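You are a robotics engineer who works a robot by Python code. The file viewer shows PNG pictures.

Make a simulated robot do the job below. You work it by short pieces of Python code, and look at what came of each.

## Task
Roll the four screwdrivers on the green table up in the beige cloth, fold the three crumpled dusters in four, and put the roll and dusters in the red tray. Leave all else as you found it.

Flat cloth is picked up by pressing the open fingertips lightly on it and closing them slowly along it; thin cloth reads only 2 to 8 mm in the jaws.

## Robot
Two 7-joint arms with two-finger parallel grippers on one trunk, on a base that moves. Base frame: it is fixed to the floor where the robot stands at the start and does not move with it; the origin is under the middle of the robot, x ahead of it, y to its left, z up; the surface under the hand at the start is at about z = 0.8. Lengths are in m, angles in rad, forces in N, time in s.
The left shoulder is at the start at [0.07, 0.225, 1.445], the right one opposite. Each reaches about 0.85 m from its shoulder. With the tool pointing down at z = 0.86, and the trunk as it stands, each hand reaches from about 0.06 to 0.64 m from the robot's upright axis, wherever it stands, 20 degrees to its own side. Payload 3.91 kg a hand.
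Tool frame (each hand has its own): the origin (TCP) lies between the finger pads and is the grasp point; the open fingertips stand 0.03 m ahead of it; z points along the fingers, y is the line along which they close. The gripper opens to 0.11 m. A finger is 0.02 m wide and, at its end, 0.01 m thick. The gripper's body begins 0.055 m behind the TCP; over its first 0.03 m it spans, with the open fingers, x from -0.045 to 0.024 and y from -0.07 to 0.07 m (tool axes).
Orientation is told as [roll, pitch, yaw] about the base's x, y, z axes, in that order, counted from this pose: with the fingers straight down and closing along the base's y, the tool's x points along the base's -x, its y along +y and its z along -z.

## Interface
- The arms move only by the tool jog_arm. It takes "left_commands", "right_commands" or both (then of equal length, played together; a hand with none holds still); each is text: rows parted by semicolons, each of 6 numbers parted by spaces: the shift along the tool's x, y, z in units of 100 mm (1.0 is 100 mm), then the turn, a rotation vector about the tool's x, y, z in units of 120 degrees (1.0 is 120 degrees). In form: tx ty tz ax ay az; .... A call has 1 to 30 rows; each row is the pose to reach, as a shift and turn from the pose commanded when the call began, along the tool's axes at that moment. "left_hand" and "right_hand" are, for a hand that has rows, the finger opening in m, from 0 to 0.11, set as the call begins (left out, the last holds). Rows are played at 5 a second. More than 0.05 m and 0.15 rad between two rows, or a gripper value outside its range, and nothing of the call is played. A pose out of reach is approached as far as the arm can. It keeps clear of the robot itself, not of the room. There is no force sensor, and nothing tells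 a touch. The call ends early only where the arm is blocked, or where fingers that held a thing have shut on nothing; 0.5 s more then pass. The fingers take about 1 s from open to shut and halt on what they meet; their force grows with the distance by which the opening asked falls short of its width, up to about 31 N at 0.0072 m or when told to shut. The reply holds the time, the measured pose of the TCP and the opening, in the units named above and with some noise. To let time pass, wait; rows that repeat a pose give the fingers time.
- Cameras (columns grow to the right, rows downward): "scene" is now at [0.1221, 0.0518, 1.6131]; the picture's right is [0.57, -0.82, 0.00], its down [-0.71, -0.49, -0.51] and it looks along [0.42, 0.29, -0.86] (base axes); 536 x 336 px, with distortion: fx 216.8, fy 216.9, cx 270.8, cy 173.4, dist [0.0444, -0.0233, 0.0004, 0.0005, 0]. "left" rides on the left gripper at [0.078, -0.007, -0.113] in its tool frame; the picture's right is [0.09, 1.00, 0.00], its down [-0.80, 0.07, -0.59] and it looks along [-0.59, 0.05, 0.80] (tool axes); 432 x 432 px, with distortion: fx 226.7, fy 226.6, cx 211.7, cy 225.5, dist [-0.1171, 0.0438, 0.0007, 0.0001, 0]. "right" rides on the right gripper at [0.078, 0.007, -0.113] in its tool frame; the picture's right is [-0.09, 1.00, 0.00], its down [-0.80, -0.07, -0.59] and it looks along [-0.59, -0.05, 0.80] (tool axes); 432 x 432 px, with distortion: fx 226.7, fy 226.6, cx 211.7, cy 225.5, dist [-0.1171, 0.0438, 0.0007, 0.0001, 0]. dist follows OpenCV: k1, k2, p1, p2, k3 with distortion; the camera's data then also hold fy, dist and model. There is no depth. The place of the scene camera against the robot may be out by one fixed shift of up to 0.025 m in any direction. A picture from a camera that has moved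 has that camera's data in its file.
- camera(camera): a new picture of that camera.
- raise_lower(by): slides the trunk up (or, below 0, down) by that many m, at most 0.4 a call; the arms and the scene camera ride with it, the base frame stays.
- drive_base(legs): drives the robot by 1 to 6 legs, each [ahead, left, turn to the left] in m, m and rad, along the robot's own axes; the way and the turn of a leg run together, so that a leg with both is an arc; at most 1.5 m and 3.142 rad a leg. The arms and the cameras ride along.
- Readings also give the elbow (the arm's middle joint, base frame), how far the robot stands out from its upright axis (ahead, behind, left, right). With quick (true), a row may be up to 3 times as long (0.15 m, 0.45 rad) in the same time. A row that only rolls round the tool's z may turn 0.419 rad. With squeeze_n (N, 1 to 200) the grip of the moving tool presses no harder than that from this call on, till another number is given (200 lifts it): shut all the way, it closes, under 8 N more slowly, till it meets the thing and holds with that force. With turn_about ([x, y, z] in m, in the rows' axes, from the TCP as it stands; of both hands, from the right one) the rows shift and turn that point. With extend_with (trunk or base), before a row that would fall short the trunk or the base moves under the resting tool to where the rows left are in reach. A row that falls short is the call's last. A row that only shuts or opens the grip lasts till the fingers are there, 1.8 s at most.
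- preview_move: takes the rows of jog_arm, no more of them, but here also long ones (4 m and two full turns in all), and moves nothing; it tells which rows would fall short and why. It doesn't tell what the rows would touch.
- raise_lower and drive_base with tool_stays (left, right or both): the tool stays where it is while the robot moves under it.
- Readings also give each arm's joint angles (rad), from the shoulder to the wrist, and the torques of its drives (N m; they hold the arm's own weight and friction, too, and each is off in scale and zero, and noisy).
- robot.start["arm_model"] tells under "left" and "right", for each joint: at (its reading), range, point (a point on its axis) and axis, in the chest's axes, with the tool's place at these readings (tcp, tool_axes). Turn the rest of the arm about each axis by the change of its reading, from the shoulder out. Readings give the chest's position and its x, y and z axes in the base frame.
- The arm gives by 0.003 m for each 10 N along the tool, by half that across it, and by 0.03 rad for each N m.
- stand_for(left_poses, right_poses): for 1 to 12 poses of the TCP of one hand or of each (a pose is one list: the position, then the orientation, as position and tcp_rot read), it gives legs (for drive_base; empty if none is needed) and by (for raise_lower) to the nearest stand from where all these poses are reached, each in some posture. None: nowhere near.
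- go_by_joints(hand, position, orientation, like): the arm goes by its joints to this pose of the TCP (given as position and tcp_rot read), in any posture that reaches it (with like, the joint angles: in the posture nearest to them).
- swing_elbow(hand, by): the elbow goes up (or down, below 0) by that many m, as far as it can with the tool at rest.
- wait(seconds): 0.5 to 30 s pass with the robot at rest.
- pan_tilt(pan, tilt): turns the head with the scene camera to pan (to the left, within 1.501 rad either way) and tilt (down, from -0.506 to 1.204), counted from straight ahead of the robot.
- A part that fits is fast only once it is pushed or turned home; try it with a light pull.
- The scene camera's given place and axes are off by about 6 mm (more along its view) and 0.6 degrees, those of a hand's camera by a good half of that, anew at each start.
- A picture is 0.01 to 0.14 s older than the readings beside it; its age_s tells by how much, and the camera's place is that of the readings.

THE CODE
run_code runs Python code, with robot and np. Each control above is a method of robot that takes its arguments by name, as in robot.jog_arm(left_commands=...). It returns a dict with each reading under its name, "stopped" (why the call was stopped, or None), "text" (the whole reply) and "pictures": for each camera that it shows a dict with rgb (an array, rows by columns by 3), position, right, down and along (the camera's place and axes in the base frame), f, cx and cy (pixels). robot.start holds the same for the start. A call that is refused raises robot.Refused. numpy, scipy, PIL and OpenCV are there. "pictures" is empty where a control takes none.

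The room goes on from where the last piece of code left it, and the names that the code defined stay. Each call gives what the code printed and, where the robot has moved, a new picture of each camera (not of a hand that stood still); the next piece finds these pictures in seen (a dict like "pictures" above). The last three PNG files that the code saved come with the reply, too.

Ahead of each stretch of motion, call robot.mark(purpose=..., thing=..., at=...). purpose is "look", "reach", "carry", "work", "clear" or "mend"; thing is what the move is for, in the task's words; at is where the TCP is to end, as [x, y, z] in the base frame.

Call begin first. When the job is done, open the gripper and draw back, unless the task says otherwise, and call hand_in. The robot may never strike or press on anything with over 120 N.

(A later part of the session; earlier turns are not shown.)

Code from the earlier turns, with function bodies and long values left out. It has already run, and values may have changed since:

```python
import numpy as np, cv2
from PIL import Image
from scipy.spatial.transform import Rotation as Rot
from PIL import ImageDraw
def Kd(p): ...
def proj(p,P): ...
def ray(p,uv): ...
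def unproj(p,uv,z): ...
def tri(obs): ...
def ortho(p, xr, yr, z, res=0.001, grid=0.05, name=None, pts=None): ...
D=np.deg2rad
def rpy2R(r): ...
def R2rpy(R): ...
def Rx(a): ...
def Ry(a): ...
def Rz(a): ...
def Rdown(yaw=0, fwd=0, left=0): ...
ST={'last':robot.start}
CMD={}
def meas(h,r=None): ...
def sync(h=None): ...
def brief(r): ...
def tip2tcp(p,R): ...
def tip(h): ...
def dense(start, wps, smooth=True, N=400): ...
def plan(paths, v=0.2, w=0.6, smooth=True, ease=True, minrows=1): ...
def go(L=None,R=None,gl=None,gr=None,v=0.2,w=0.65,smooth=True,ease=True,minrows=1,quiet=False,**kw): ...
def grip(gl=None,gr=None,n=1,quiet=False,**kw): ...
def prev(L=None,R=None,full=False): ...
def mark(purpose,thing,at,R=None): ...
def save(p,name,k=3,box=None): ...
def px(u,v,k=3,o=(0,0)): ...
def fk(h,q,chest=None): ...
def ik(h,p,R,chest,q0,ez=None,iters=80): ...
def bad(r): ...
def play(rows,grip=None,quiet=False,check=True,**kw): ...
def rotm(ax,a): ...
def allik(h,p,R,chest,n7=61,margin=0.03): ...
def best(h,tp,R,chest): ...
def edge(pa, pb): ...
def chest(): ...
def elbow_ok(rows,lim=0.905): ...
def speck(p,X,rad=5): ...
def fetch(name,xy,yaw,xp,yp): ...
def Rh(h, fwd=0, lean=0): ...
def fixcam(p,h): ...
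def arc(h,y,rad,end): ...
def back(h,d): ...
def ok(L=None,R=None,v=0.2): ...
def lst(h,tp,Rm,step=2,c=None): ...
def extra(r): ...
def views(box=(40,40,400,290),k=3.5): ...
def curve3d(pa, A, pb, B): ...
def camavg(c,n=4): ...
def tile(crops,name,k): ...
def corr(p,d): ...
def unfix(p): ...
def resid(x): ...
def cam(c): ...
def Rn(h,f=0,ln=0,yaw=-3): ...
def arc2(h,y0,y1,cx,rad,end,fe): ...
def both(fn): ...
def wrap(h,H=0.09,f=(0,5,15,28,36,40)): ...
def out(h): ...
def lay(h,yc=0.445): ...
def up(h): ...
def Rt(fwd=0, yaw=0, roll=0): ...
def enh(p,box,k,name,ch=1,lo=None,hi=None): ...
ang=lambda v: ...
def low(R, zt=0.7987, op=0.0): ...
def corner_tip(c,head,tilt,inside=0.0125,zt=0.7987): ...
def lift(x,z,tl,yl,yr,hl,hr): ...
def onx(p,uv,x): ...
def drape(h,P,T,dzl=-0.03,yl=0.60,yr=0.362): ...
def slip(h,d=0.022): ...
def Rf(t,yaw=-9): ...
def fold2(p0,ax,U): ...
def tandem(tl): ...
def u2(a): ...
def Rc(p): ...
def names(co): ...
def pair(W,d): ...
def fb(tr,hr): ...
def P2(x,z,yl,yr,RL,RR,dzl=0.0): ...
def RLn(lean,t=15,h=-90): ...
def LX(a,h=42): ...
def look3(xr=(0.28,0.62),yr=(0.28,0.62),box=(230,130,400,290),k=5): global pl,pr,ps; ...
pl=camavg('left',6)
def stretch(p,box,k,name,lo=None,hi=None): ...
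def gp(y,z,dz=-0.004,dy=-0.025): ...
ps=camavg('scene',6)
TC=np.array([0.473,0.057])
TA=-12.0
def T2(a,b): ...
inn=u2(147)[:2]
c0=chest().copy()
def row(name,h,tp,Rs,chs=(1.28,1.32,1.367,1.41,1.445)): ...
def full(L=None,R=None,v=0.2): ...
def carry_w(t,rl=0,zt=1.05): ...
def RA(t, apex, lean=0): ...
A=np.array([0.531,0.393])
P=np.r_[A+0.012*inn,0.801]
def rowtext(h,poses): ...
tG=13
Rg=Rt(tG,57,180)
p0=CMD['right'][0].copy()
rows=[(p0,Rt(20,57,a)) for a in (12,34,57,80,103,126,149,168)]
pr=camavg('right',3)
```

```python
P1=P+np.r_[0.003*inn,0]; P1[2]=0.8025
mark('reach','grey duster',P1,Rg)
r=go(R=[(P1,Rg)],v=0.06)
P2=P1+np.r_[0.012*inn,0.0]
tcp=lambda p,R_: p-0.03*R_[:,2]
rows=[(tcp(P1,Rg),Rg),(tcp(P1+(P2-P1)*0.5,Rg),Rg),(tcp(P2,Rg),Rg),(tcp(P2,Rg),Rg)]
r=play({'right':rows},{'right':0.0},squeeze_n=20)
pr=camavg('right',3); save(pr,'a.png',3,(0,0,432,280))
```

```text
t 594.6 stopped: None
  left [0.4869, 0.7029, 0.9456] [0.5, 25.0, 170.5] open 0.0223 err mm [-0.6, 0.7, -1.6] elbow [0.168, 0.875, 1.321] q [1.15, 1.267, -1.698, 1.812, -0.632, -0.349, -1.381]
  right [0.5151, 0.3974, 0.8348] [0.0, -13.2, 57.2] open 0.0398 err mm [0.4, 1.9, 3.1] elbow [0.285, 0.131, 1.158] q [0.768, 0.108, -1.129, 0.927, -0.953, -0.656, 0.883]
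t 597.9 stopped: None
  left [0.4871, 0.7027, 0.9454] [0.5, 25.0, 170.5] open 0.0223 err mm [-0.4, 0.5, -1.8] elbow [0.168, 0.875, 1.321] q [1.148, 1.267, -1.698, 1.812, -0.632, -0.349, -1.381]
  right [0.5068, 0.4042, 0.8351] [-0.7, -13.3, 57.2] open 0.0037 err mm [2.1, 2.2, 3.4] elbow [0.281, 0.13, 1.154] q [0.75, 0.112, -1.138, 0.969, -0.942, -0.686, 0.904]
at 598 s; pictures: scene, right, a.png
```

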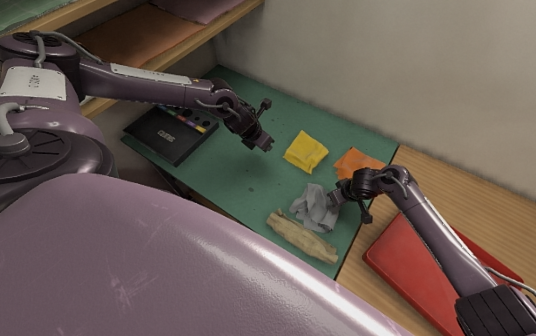

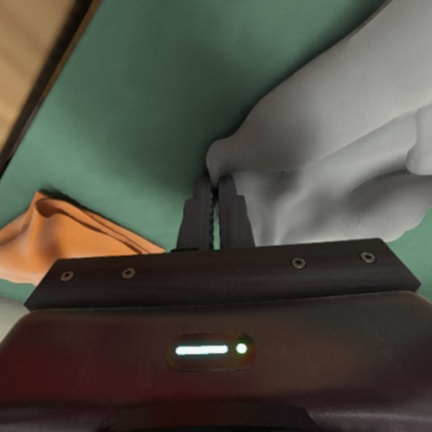

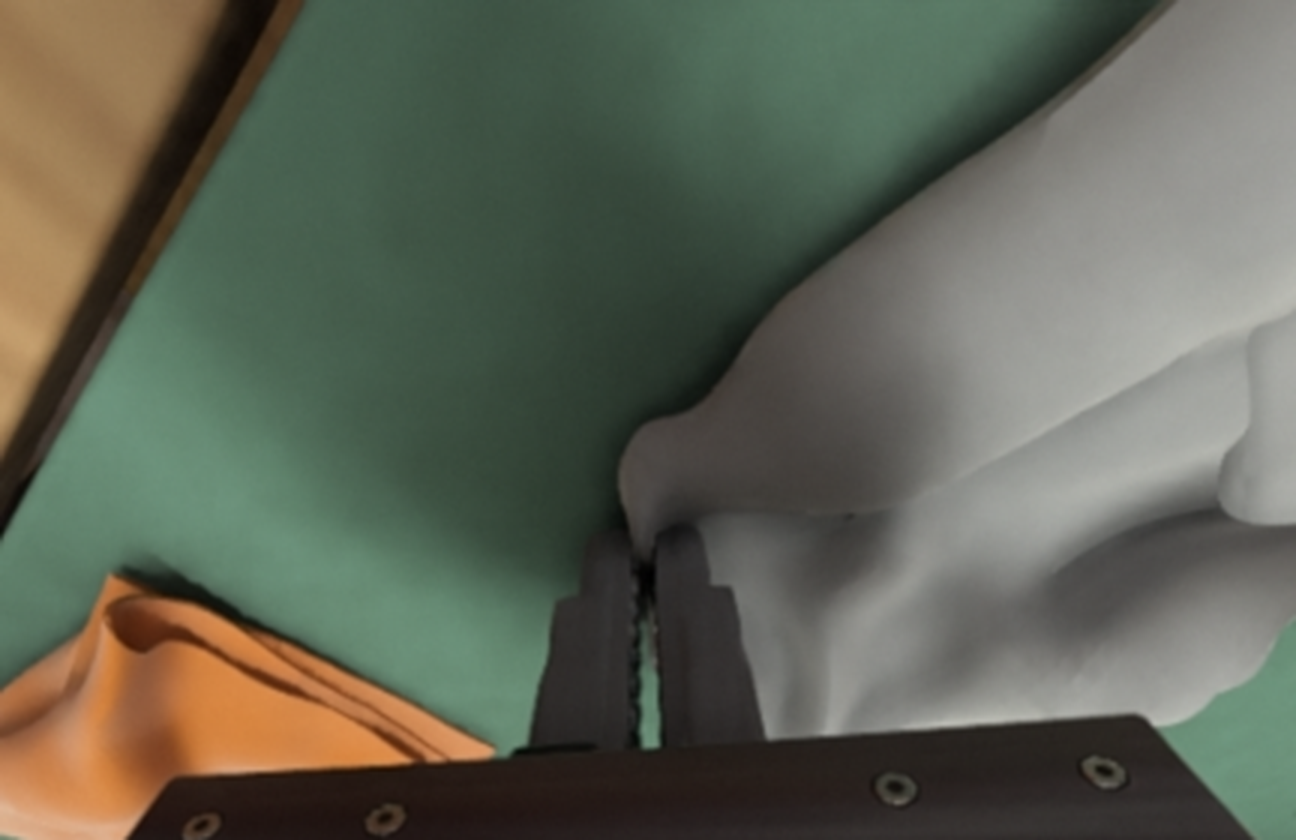

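```python
p=tip('right')
W=[(p+np.r_[0.008*inn,0.05],Rg),(np.array([0.495,0.415,0.94]),Rg),(np.array([0.49,0.40,1.06]),Rg)]
print(full(None,W))
mark('carry','grey duster',W[-1][0],Rg)
r=go(R=W,v=0.16)
def look3b(box=(230,100,430,290),k=4.5):
    global ps,pl,pr
    ps=camavg('scene',3); save(ps,'s.png',k,box)
    pl=camavg('left',2); pr=camavg('right',2)
    Image.fromarray(np.hstack([pl['rgb'],pr['rgb']])).resize((1728,864),Image.LANCZOS).save('h.png')
look3b()
```

```text
OK
t 600.3 stopped: None
  left [0.4873, 0.7027, 0.9452] [0.5, 25.0, 170.5] open 0.0223 err mm [-0.2, 0.5, -2.0] elbow [0.167, 0.875, 1.32] q [1.152, 1.269, -1.696, 1.815, -0.637, -0.349, -1.379]
  right [0.4859, 0.3966, 1.0891] [-0.4, -12.9, 57.2] open 0.0032 err mm [-0.4, 2.3, -0.1] elbow [0.36, 0.076, 1.321] q [1.405, 0.298, -1.414, 1.587, -1.459, -0.225, 1.815]
at 601 s; pictures: scene, right, s.png, h.png
```

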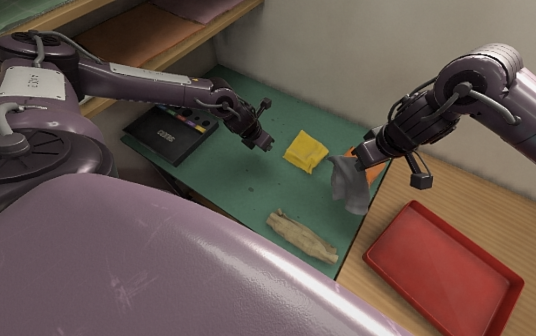

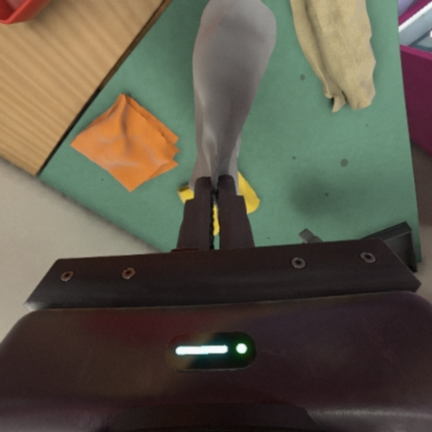

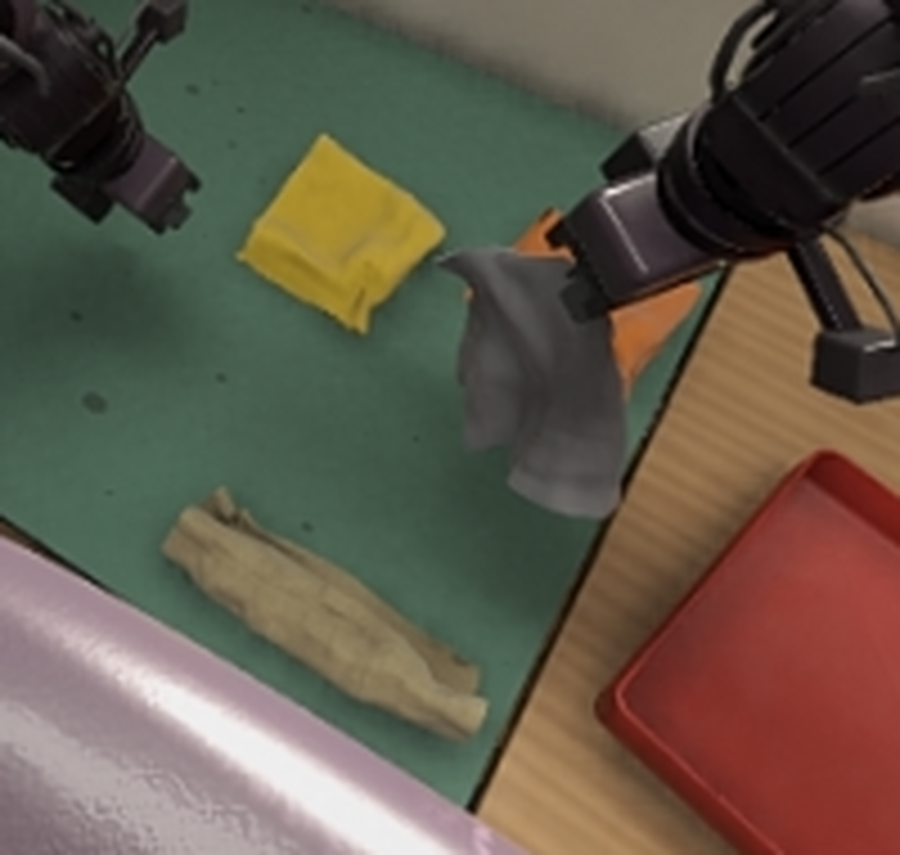

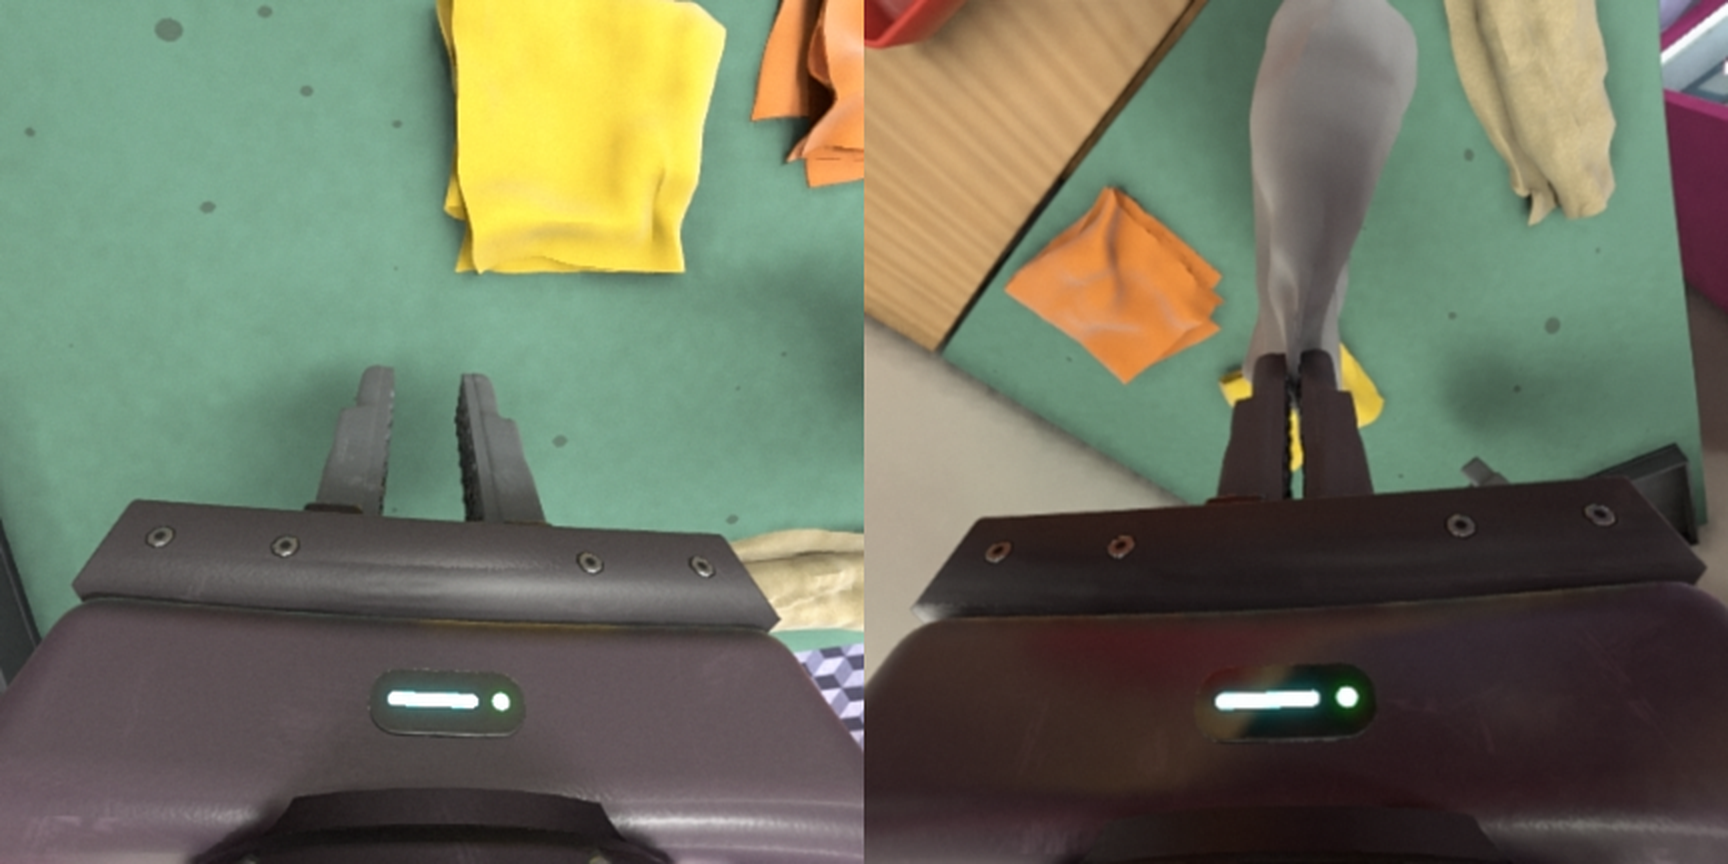

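```python
def vplane(p,o,ax,sr,zr,res=0.0004,name='o.png',gain=None):
    # vertical plane through o along the horizontal direction ax(deg); picture right = -ax
    s=np.arange(sr[1],sr[0],-res); zs=np.arange(zr[1],zr[0],-res); Z,S=np.meshgrid(zs,s,indexing='ij'); d=u2(ax)
    pts=np.stack([o[0]+S.ravel()*d[0],o[1]+S.ravel()*d[1],Z.ravel()],1)
    uv=proj(p,pts).astype(np.float32)
    out=cv2.remap(p['rgb'],uv[:,0].reshape(S.shape),uv[:,1].reshape(S.shape),cv2.INTER_LANCZOS4).astype(np.float32)
    if gain:
        b=cv2.GaussianBlur(out,(0,0),12); out=out+1.2*(out-b); out=(out-gain[0])/(gain[1]-gain[0])*255
    im=Image.fromarray(np.clip(out,0,255).astype(np.uint8)); dr=ImageDraw.Draw(im,'RGBA')
    for z in np.arange(np.ceil(zr[0]/0.05)*0.05,zr[1],0.05):
        r_=(zr[1]-z)/res; dr.line([(0,r_),(im.width,r_)],fill=(255,255,255,50)); dr.text((2,r_-11),'%.2f'%z,fill=(255,255,0,255))
    for y in np.arange(np.ceil(sr[0]/0.05)*0.05,sr[1],0.05):
        c=(sr[1]-y)/res; dr.line([(c,0),(c,im.height)],fill=(255,255,255,50)); dr.text((c+2,2),'%.2f'%y,fill=(0,255,255,255))
    im.save(name)
ps=camavg('scene',10)
vplane(ps,tip('right')+[0.006,0.004,0],57,(-0.15,0.17),(0.80,1.10),gain=(30,130))
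stretch(ps,(315,140,385,225),11,'a.png',35,125)
```

```text
at 601 s; pictures: o.png, a.png
```

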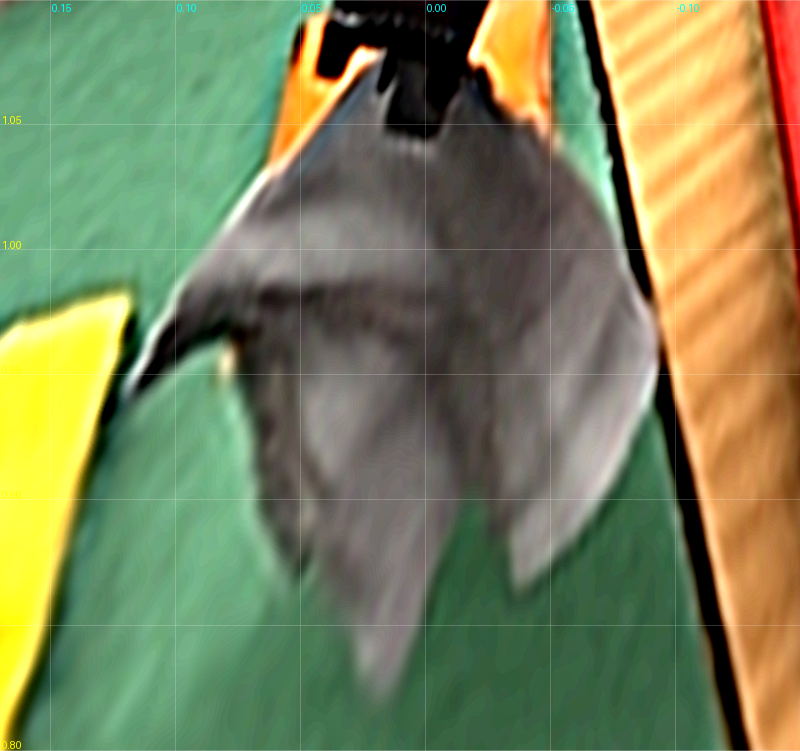

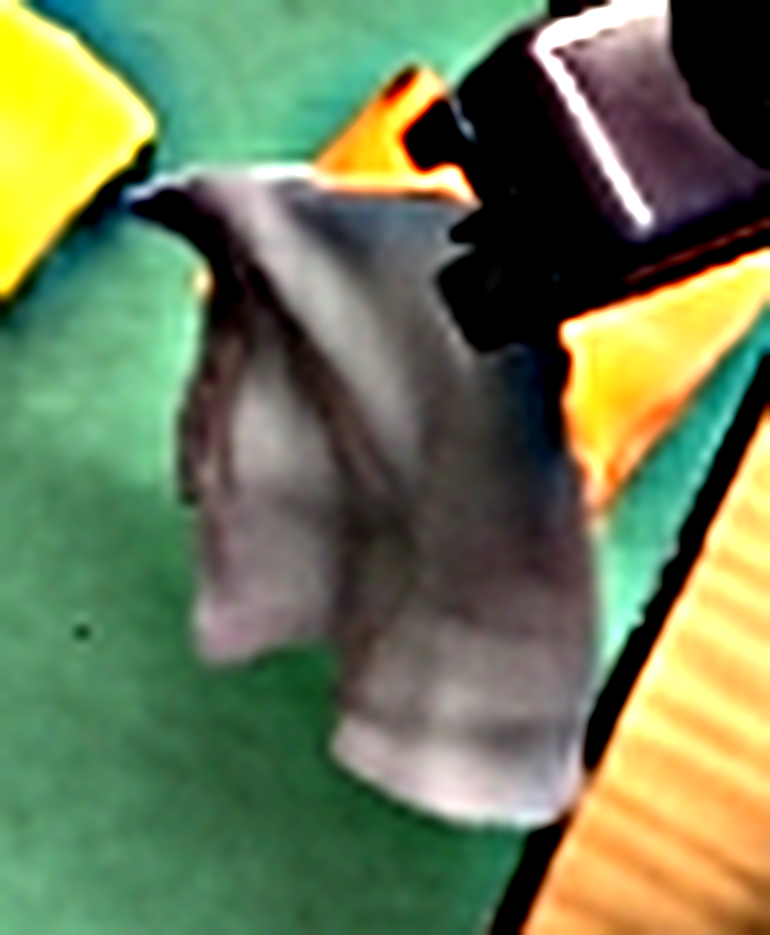

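```python
Rp=Rt(tG,33,180); dd=u2(-57)[:2]
end=np.r_[T2(0.092,-0.127),0.818]; st=np.r_[end[:2]-0.24*dd,1.065]
W=[(np.array([0.46,0.27,1.10]),Rt(tG,47,180)),(np.array([0.415,0.16,1.095]),Rt(tG,36,180)),(st,Rp)]
LD=[(np.r_[st[:2]+s*dd,z],Rp) for s,z in [(0.02,1.04),(0.07,1.005),(0.13,0.95),(0.19,0.88),(0.24,0.818)]]
print(st,end,full(None,W+LD))
if full(None,W+LD)=='OK':
    mark('carry','grey duster',end,Rp)
    r=go(R=W,v=0.2)
    ps=camavg('scene',8); pr=camavg('right',2); save(pr,'h.png',2); save(ps,'s.png',4,(330,130,536,336))
    vplane(ps,tip('right')+[0.006,0.004,0],33,(-0.15,0.17),(0.80,1.10),gain=(30,130))
```

```text
[0.40587143 0.11492832 1.065     ] [ 0.53658479 -0.08635262  0.818     ] OK
t 603.8 stopped: None
  left [0.4875, 0.7022, 0.9454] [0.5, 25.0, 170.5] open 0.0223 err mm [-0.0, -0.0, -1.8] elbow [0.168, 0.875, 1.321] q [1.15, 1.265, -1.698, 1.808, -0.634, -0.346, -1.381]
  right [0.3999, 0.1122, 1.0948] [-0.4, -12.8, 33.2] open 0.003 err mm [-0.3, 0.9, 0.6] elbow [0.166, -0.14, 1.381] q [1.766, 1.309, -1.836, 2.25, -1.269, -0.096, 1.916]
at 604 s; pictures: scene, right, h.png, s.png, o.png
```

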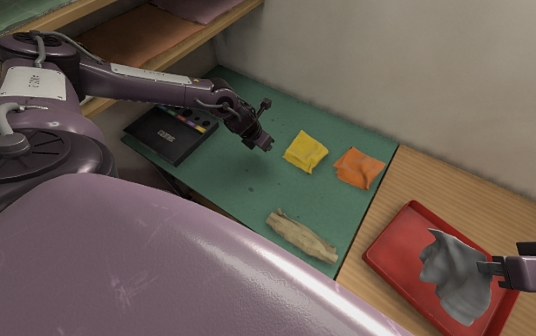

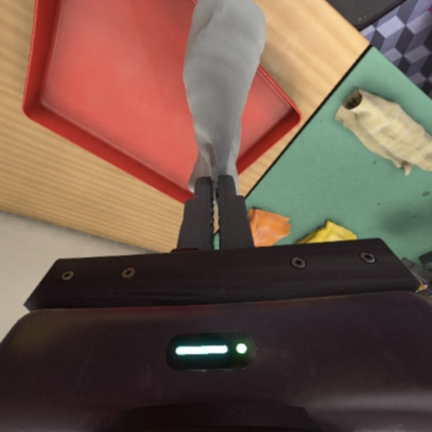

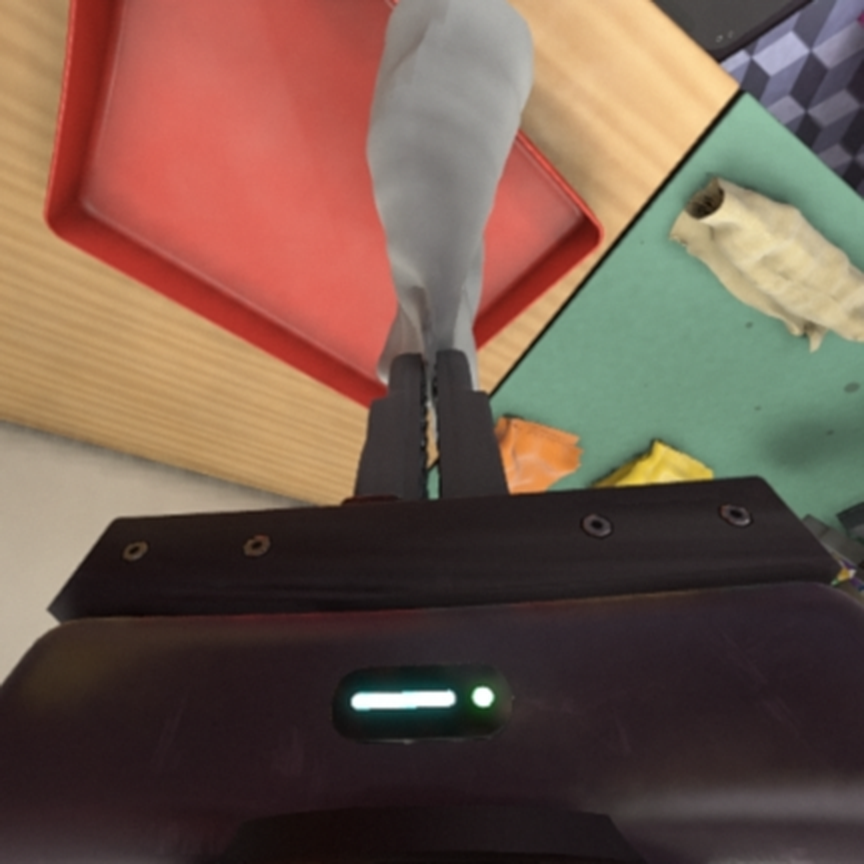

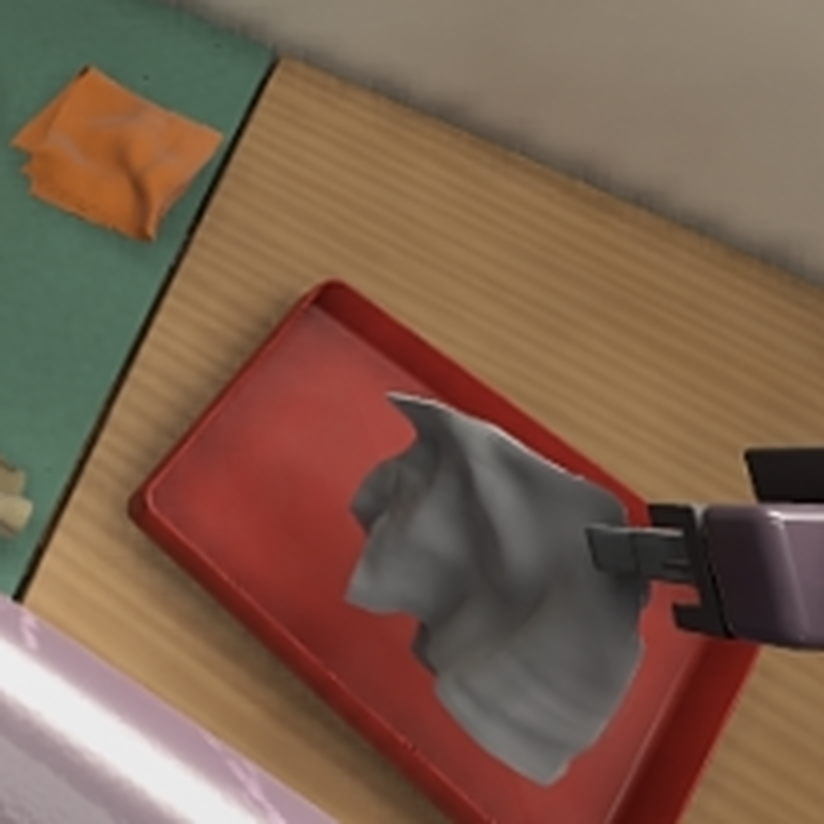

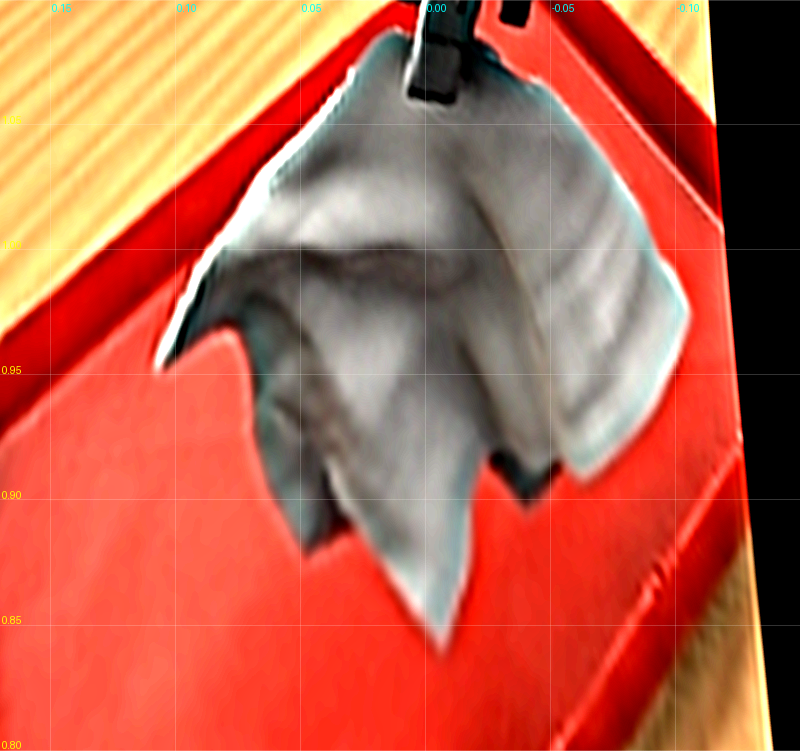

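```python
def toT(p): d=np.asarray(p)[...,:2]-TC; return np.round(np.stack([d@u2(TA)[:2],d@u2(TA+90)[:2]],-1),3)
for nm,uv,z in [('floor FR',(82,207),0.804),('rim FR',(46,219),0.85),('rim NL',(603,238),0.85),('floor NL',(578,233),0.804),('floor right',(119,5),0.804),('rim right',(71,5),0.85),('floor far',(340,365),0.804),('rim far',(340,391),0.85),('rim near',(530,147),0.85),('rim left',(500,332),0.85),('floor left',(500,298),0.804)]:
    q=unproj(pr,(uv[0]/2-.25,uv[1]/2-.25),z)[0]; print(nm,np.round(q,3),toT(q))
print(toT(end))
```

```text
floor FR [ 0.564 -0.117  0.804] [ 0.126 -0.152]
rim FR [ 0.556 -0.12   0.85 ] [ 0.118 -0.156]
rim NL [0.38  0.255 0.85 ] [-0.132  0.175]
floor NL [0.396 0.259 0.804] [-0.117  0.182]
floor right [ 0.42  -0.089  0.804] [-0.021 -0.154]
rim right [ 0.421 -0.093  0.85 ] [-0.02  -0.157]
floor far [0.625 0.132 0.804] [0.133 0.105]
rim far [0.618 0.136 0.85 ] [0.126 0.107]
rim near [0.358 0.169 0.85 ] [-0.136  0.086]
rim left [0.488 0.235 0.85 ] [-0.022  0.178]
floor left [0.48  0.237 0.804] [-0.03   0.177]
[ 0.092 -0.127]
at 604 s; pictures: none, as the robot has not moved
```

```python
end=np.r_[T2(0.088,-0.116),0.819]; s0=end[:2]-0.24*dd
LD=[(np.r_[s0+s*dd,z],Rp) for s,z in [(0.03,1.022),(0.085,0.988),(0.145,0.932),(0.198,0.872),(0.24,0.819)]]
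print(full(None,LD))
mark('carry','grey duster',end,Rp)
r=go(R=LD,v=0.16)
def lookT(name='o.png',z=0.812):
    global ps
    ps=camavg('scene',6); ortho(ps,(0.28,0.68),(-0.17,0.29),z,0.0005,0.05,name)
lookT(); pr=camavg('right',2); save(pr,'h.png',2)
```

```text
OK
t 609.0 stopped: None
  left [0.487, 0.7017, 0.9459] [0.4, 25.0, 170.4] open 0.0223 err mm [-0.5, -0.5, -1.3] elbow [0.167, 0.875, 1.321] q [1.15, 1.269, -1.698, 1.813, -0.634, -0.347, -1.381]
  right [0.5297, -0.0784, 0.8497] [-0.4, -12.9, 33.3] open 0.003 err mm [0.4, 0.0, 1.5] elbow [0.255, -0.082, 1.296] q [1.251, 0.915, -2.07, 1.014, -0.592, 0.26, 1.271]
at 609 s; pictures: scene, right, o.png, h.png
```

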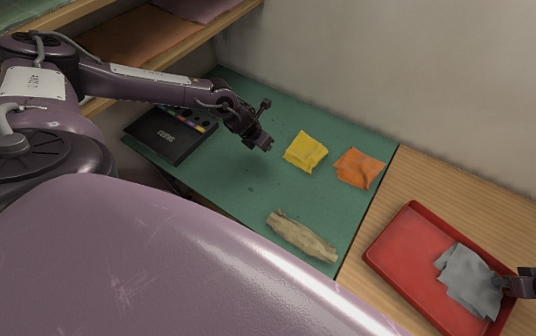

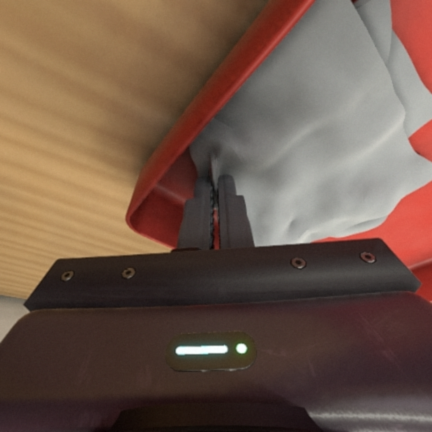

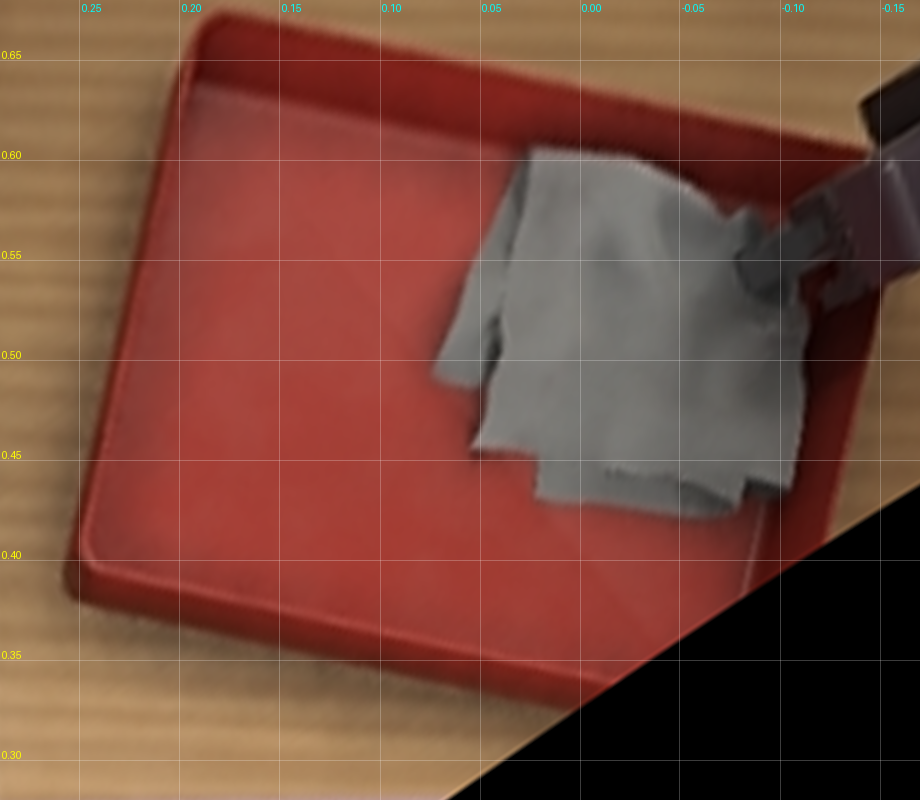

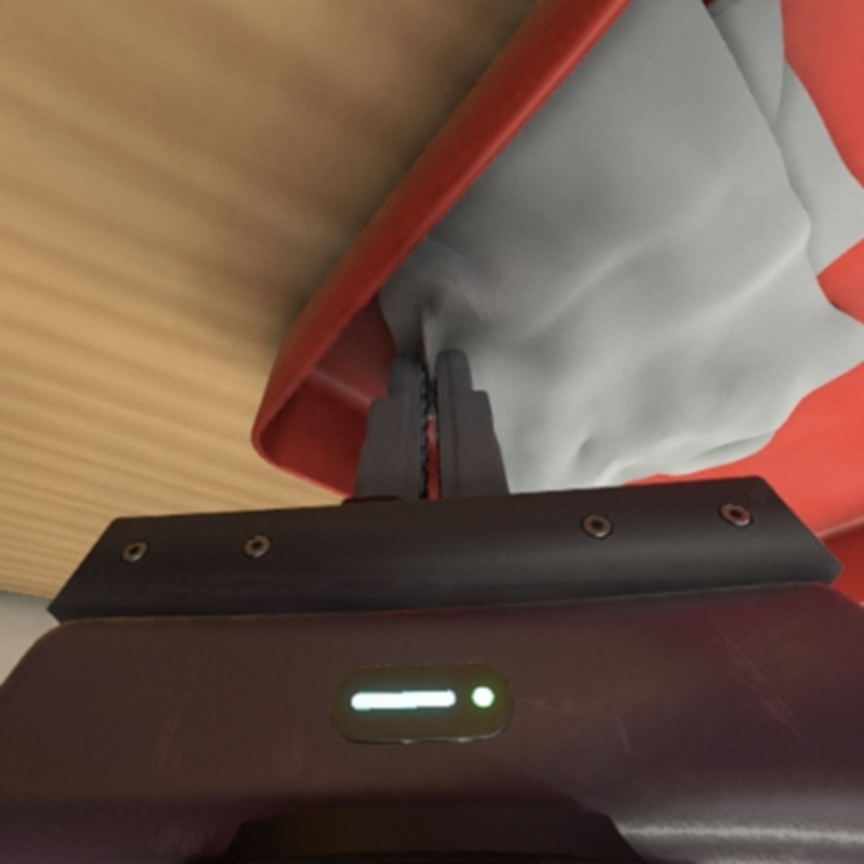

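```python
p=tip('right')
W=[(p+[-0.002,0.002,0.035],Rp),(np.array([0.47,-0.03,0.93]),Rt(tG,20,180))]
print(full(None,W))
mark('clear','grey duster',W[-1][0],W[-1][1])
r=grip(gr=0.018,n=1,quiet=True)
r=go(R=W,v=0.15)
lookT(); pr=camavg('right',3); save(pr,'h.png',3,(0,0,432,290))
```

```text
OK
t 612.1 stopped: None
  left [0.4872, 0.7016, 0.9458] [0.4, 25.0, 170.4] open 0.0223 err mm [-0.3, -0.6, -1.4] elbow [0.168, 0.875, 1.321] q [1.15, 1.267, -1.698, 1.81, -0.634, -0.346, -1.381]
  right [0.4634, -0.0321, 0.9607] [-0.4, -12.9, 20.4] open 0.0182 err mm [-0.3, 0.2, 1.5] elbow [0.166, -0.14, 1.353] q [1.506, 1.306, -1.993, 1.693, -0.862, -0.084, 1.573]
at 612 s; pictures: scene, right, o.png, h.png
```

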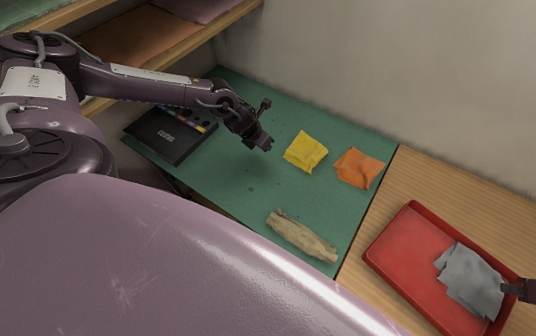

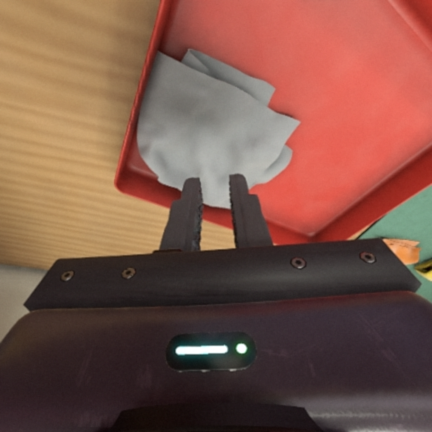

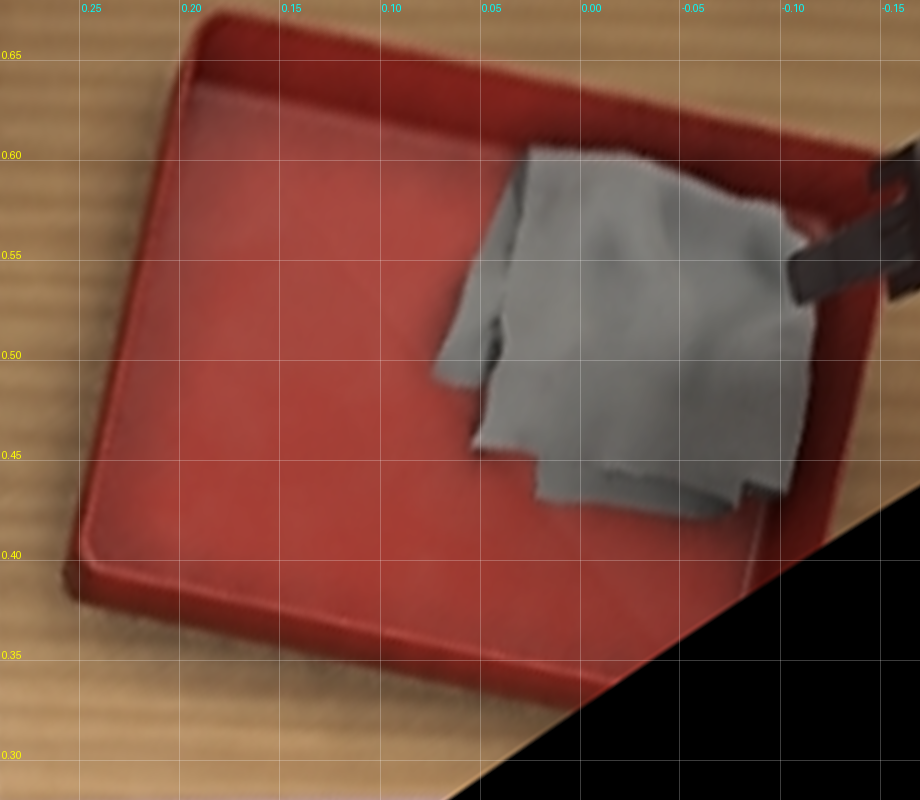

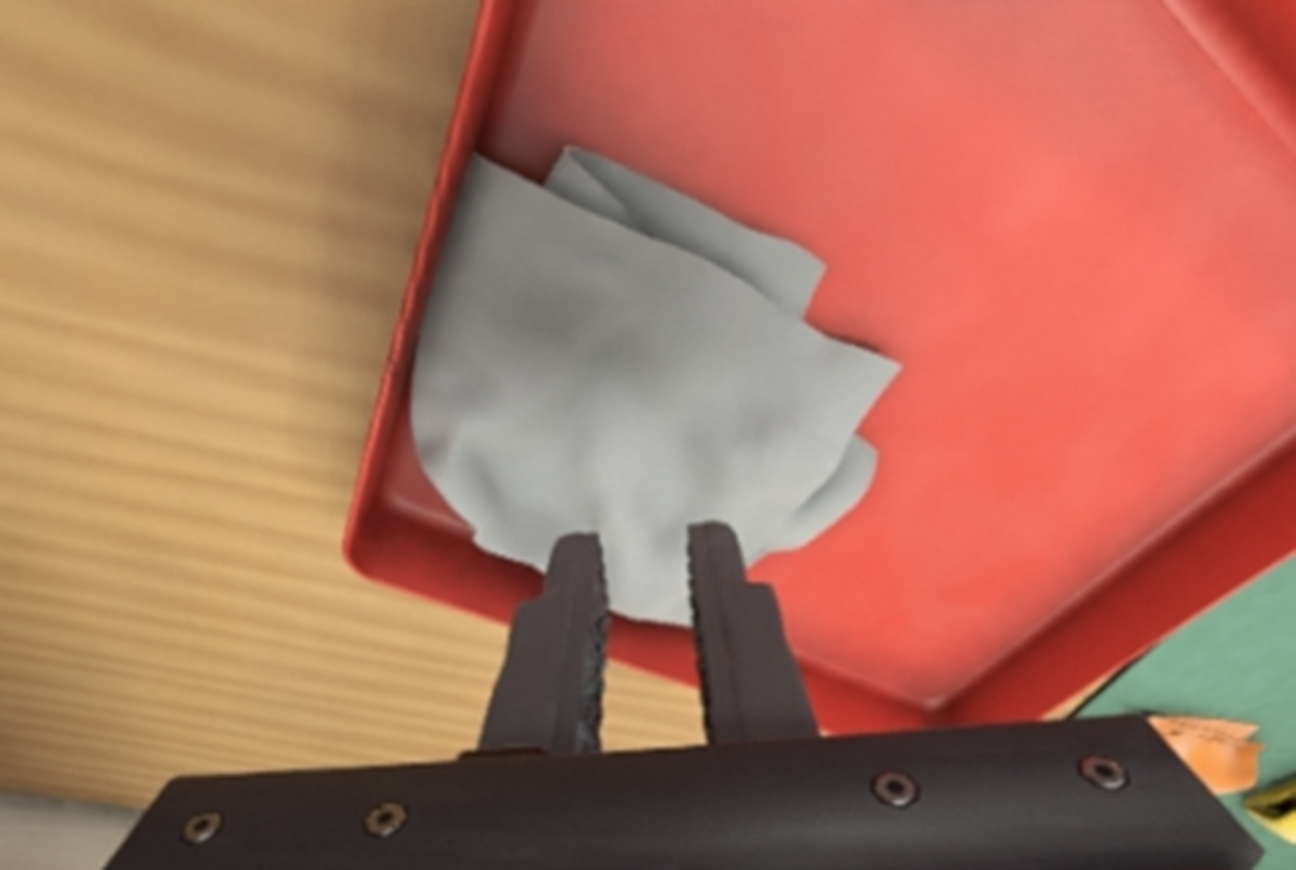

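```python
ps=camavg('scene',10); pr=camavg('right',6)
stretch(ps,(425,235,515,330),10,'a.png',50,150); stretch(pr,(125,35,315,220),5,'b.png',70,200)
for nm,uv in [('c4',(900,366)),('c2',(825,265)),('c3',(877,455)),('c3b',(856,434)),('inner spine',(568,147)),('outer spine',(473,153)),('apex',(474,535))]:
    print(nm,[np.round(unproj(pr,px(*uv),z)[0][:2],3) for z in (0.806,0.816,0.83)],toT(unproj(pr,px(*uv),0.812)[0]))
```

```text
c4 [array([0.452, 0.065]), array([0.449, 0.06 ]), array([0.444, 0.053])] [-0.024  0.   ]
c2 [array([0.428, 0.023]), array([0.426, 0.019]), array([0.423, 0.015])] [-0.038 -0.045]
c3 [array([0.488, 0.076]), array([0.483, 0.07 ]), array([0.477, 0.062])] [0.009 0.018]
c3b [array([0.482, 0.063]), array([0.477, 0.058]), array([0.471, 0.051])] [0.006 0.004]
inner spine [array([ 0.418, -0.066]), array([ 0.416, -0.066]), array([ 0.414, -0.065])] [-0.029 -0.132]
outer spine [array([ 0.427, -0.093]), array([ 0.424, -0.092]), array([ 0.421, -0.09 ])] [-0.016 -0.156]
apex [array([ 0.571, -0.078]), array([ 0.563, -0.077]), array([ 0.552, -0.076])] [ 0.119 -0.112]
at 612 s; pictures: a.png, b.png
```

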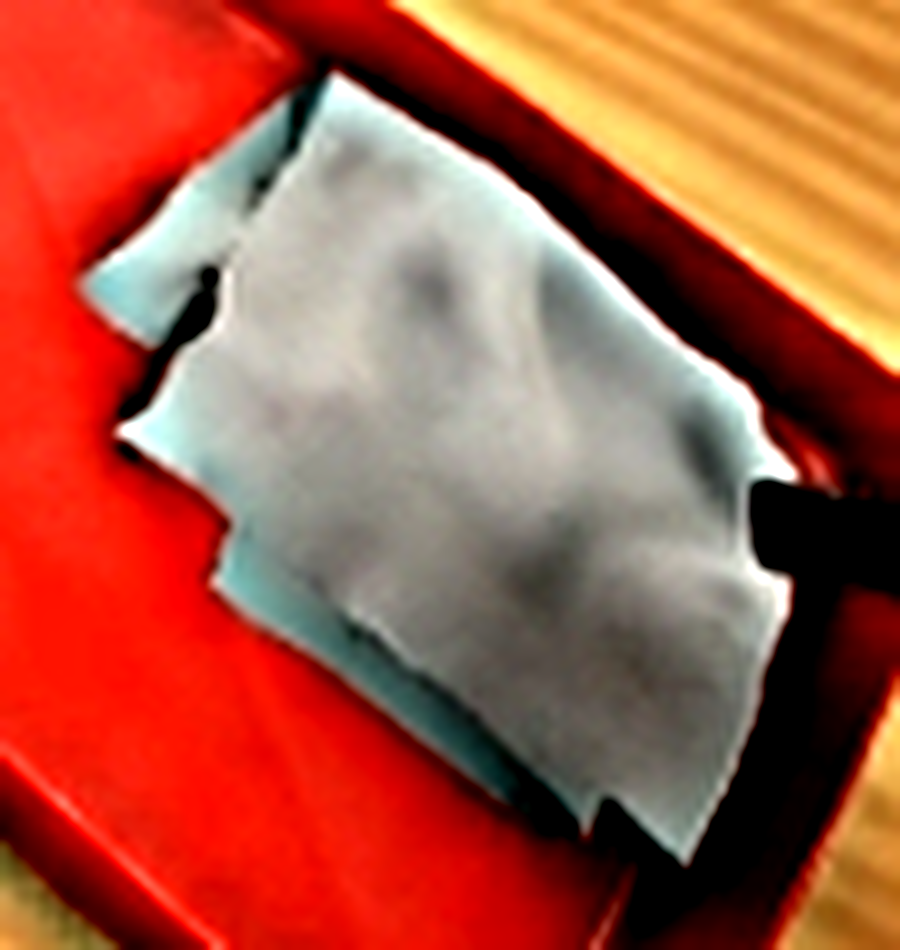

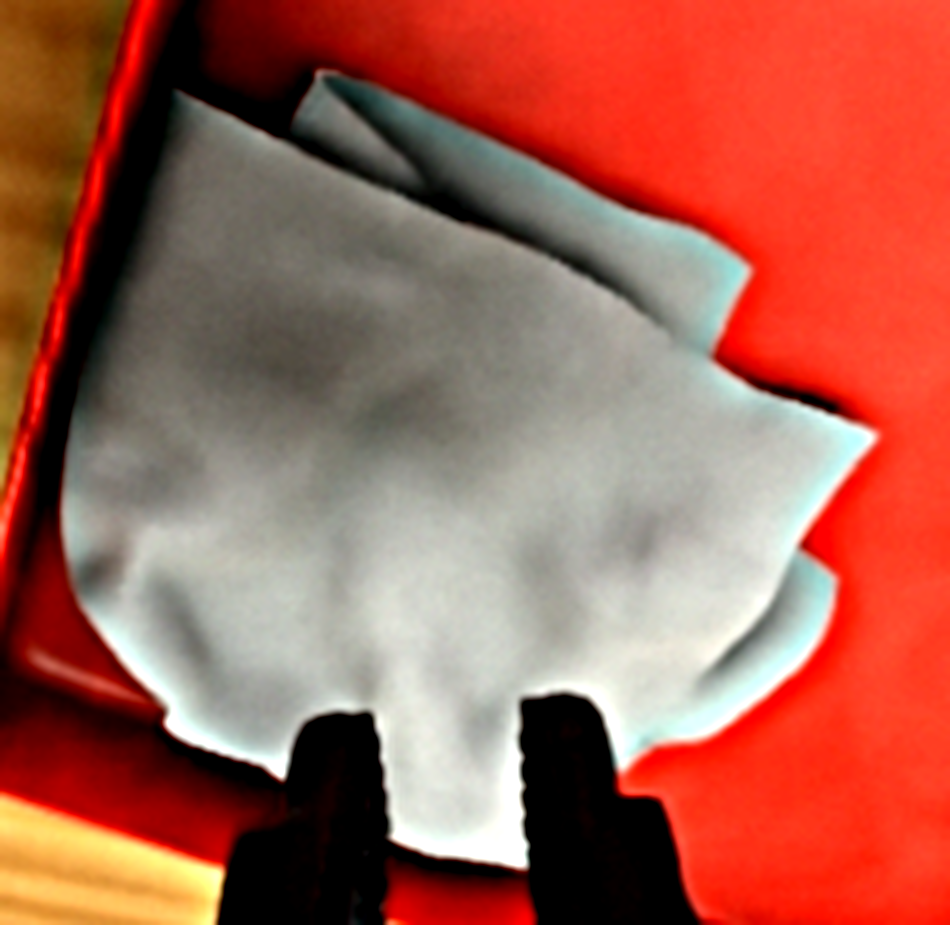

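```python
def row2(name,h,tp,Rs,yb,chs=(1.26,1.30,1.335,1.367,1.41)):
    for lab,Rm in Rs:
        print('%-14s yb%.2f %-8s'%(name,yb,lab),' '.join(best(h,np.array(tp,float),Rm,np.array([c0[0],yb,z])) for z in chs))
for yb in (0.22,0.15):
    row2('c3 L','left',np.r_[T2(0.01,0.01),0.81],[(t,Rt(t,-102,0)) for t in (30,40)],yb)
    row2('c2 R','right',np.r_[T2(-0.04,-0.05),0.81],[(t,Rt(t,-12,180)) for t in (0,)],yb)
    row2('yellow L','left',[0.635,0.545,0.8],[(t,Rt(t,0,0)) for t in (15,25,35)],yb)
    row2('orange L','left',[0.67,0.34,0.8],[(t,Rt(t,0,0)) for t in (20,30,40)],yb)
    row2('slot L','left',np.r_[T2(0.035,0.03),0.82],[(t,Rt(t,-12,0)) for t in (15,25,35)],yb)
    row2('roll R','right',[0.317,0.345,0.8],[(l,Rx(l)@Rn('right',-1,0,0)) for l in (0,15,30)],yb)
print(Rn('right',-1,0,0).round(2),Rn('left',-1,0,0).round(2))
```

```text
c3 L           yb0.22 30       m0.43 z1.16 m0.37 z1.17 m0.30 z1.20 m0.21 z1.23 m0.04 z1.24
c3 L           yb0.22 40       m0.51 z1.15 m0.45 z1.16 m0.36 z1.19 m0.28 z1.21    --   
c2 R           yb0.22 0        m0.19 z0.96 m0.33 z1.23 m0.39 z1.03 m0.46 z1.07 m0.60 z1.12
yellow L       yb0.22 15       m0.57 z1.20 m0.66 z1.22 m0.67 z1.23 m0.59 z1.16 m0.23 z1.22
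yellow L       yb0.22 25       m0.74 z1.20 m0.80 z1.20 m0.88 z1.22 m0.85 z1.22 m0.60 z1.25
yellow L       yb0.22 35       m0.93 z1.17 m1.03 z1.18 m1.08 z1.18 m1.00 z1.20 m0.78 z1.23
orange L       yb0.22 20       m0.59 z1.07 m0.62 z1.13 m0.56 z1.17 m0.45 z1.17    --   
orange L       yb0.22 30       m0.76 z1.07 m0.76 z1.15 m0.71 z1.16 m0.63 z1.18 m0.41 z1.19
orange L       yb0.22 40       m0.91 z1.11 m0.85 z1.13 m0.79 z1.15 m0.71 z1.18 m0.56 z1.20
slot L         yb0.22 15       m0.21 z1.13 m0.21 z1.13 m0.20 z1.11 m0.18 z1.15 m0.09 z1.20
slot L         yb0.22 25       m0.33 z1.08 m0.34 z1.07 m0.32 z1.12 m0.30 z1.13 m0.22 z1.17
slot L         yb0.22 35       m0.45 z1.03 m0.44 z1.08 m0.41 z1.10 m0.38 z1.13 m0.29 z1.18
roll R         yb0.22 0        m0.23 z0.97 m0.26 z1.00 m0.25 z1.04 m0.26 z1.07 m0.25 z1.14
roll R         yb0.22 15       m0.44 z1.16 m0.47 z1.16 m0.48 z1.16 m0.49 z1.14 m0.46 z1.16
roll R         yb0.22 30       m0.72 z1.12 m0.71 z1.13 m0.71 z1.11 m0.69 z1.12 m0.63 z1.15
c3 L           yb0.15 30       m0.61 z1.20 m0.58 z1.20 m0.52 z1.22 m0.47 z1.22 m0.35 z1.25
c3 L           yb0.15 40       m0.63 z1.17 m0.63 z1.19 m0.56 z1.21 m0.50 z1.23 m0.38 z1.23
c2 R           yb0.15 0        m0.19 z0.96 m0.29 z1.00 m0.39 z1.03 m0.47 z1.07 m0.56 z1.12
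yellow L       yb0.15 15       m0.59 z1.20 m0.68 z1.22 m0.59 z1.23 m0.42 z1.24    --   
yellow L       yb0.15 25       m0.79 z1.20 m0.80 z1.20 m0.87 z1.22 m0.70 z1.22 m0.43 z1.26
yellow L       yb0.15 35       m0.97 z1.17 m1.01 z1.17 m1.01 z1.18 m0.90 z1.23 m0.65 z1.25
orange L       yb0.15 20       m0.65 z1.04 m0.68 z1.21 m0.67 z1.14 m0.55 z1.15 m0.03 z1.23
orange L       yb0.15 30       m0.79 z1.04 m0.86 z1.10 m0.86 z1.17 m0.77 z1.17 m0.52 z1.18
orange L       yb0.15 40       m1.03 z1.08 m1.00 z1.14 m0.94 z1.17 m0.86 z1.17 m0.66 z1.18
slot L         yb0.15 15       m0.37 z1.23 m0.39 z1.07 m0.43 z1.15 m0.40 z1.15 m0.36 z1.17
slot L         yb0.15 25       m0.50 z1.02 m0.55 z1.09 m0.55 z1.12 m0.53 z1.14 m0.47 z1.18
slot L         yb0.15 35       m0.66 z1.05 m0.66 z1.09 m0.63 z1.11 m0.60 z1.14 m0.53 z1.17
roll R         yb0.15 0        m0.07 z0.99 m0.07 z1.03 m0.07 z1.07 m0.06 z1.11    --   
roll R         yb0.15 15       m0.27 z1.11 m0.28 z1.09 m0.28 z1.11 m0.26 z1.12 m0.22 z1.16
roll R         yb0.15 30       m0.52 z1.07 m0.51 z1.08 m0.49 z1.10 m0.46 z1.12 m0.40 z1.15
[[-0.   -1.   -0.02]
 [-1.    0.    0.  ]
 [ 0.    0.02 -1.  ]] [[-0.    1.   -0.02]
 [ 1.    0.    0.  ]
 [ 0.   -0.02 -1.  ]]
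at 612 s; pictures: none, as the robot has not moved
```

```python
mark('reach','grey duster',CMD['left'][0]+[0,-0.2,0])
r=robot.drive_base(legs=[[0,-0.20,0]]); ST['last']=r; print(r['stopped'])
r=robot.pan_tilt(pan=0.0,tilt=1.04); ST['last']=r; sync(); brief(r); print(r['robot x, y, heading'],chest())
ps=camavg('scene',6); save(ps,'s.png',2.5); ortho(ps,(0.25,0.80),(-0.17,0.72),0.812,0.0008,0.05,'o.png')
pl=camavg('left',2); pr=camavg('right',2)
Image.fromarray(np.hstack([pl['rgb'],pr['rgb']])).resize((1728,864),Image.LANCZOS).save('h.png')
```

```text
None
t 615.8 stopped: None
  left [0.4875, 0.4981, 0.946] [0.3, 24.9, 170.2] open 0.0223 err mm [0.0, 0.0, 0.0] elbow [0.169, 0.672, 1.321] q [1.15, 1.267, -1.698, 1.812, -0.637, -0.349, -1.381]
  right [0.4629, -0.2349, 0.9605] [-0.2, -12.9, 20.2] open 0.0182 err mm [0.0, 0.0, 0.0] elbow [0.166, -0.342, 1.353] q [1.506, 1.304, -1.993, 1.693, -0.86, -0.082, 1.574]
[-0.001, 0.1668, -0.002] [0.0048 0.167  1.3672]
at 616 s; pictures: scene, right, left, s.png, o.png, h.png
```

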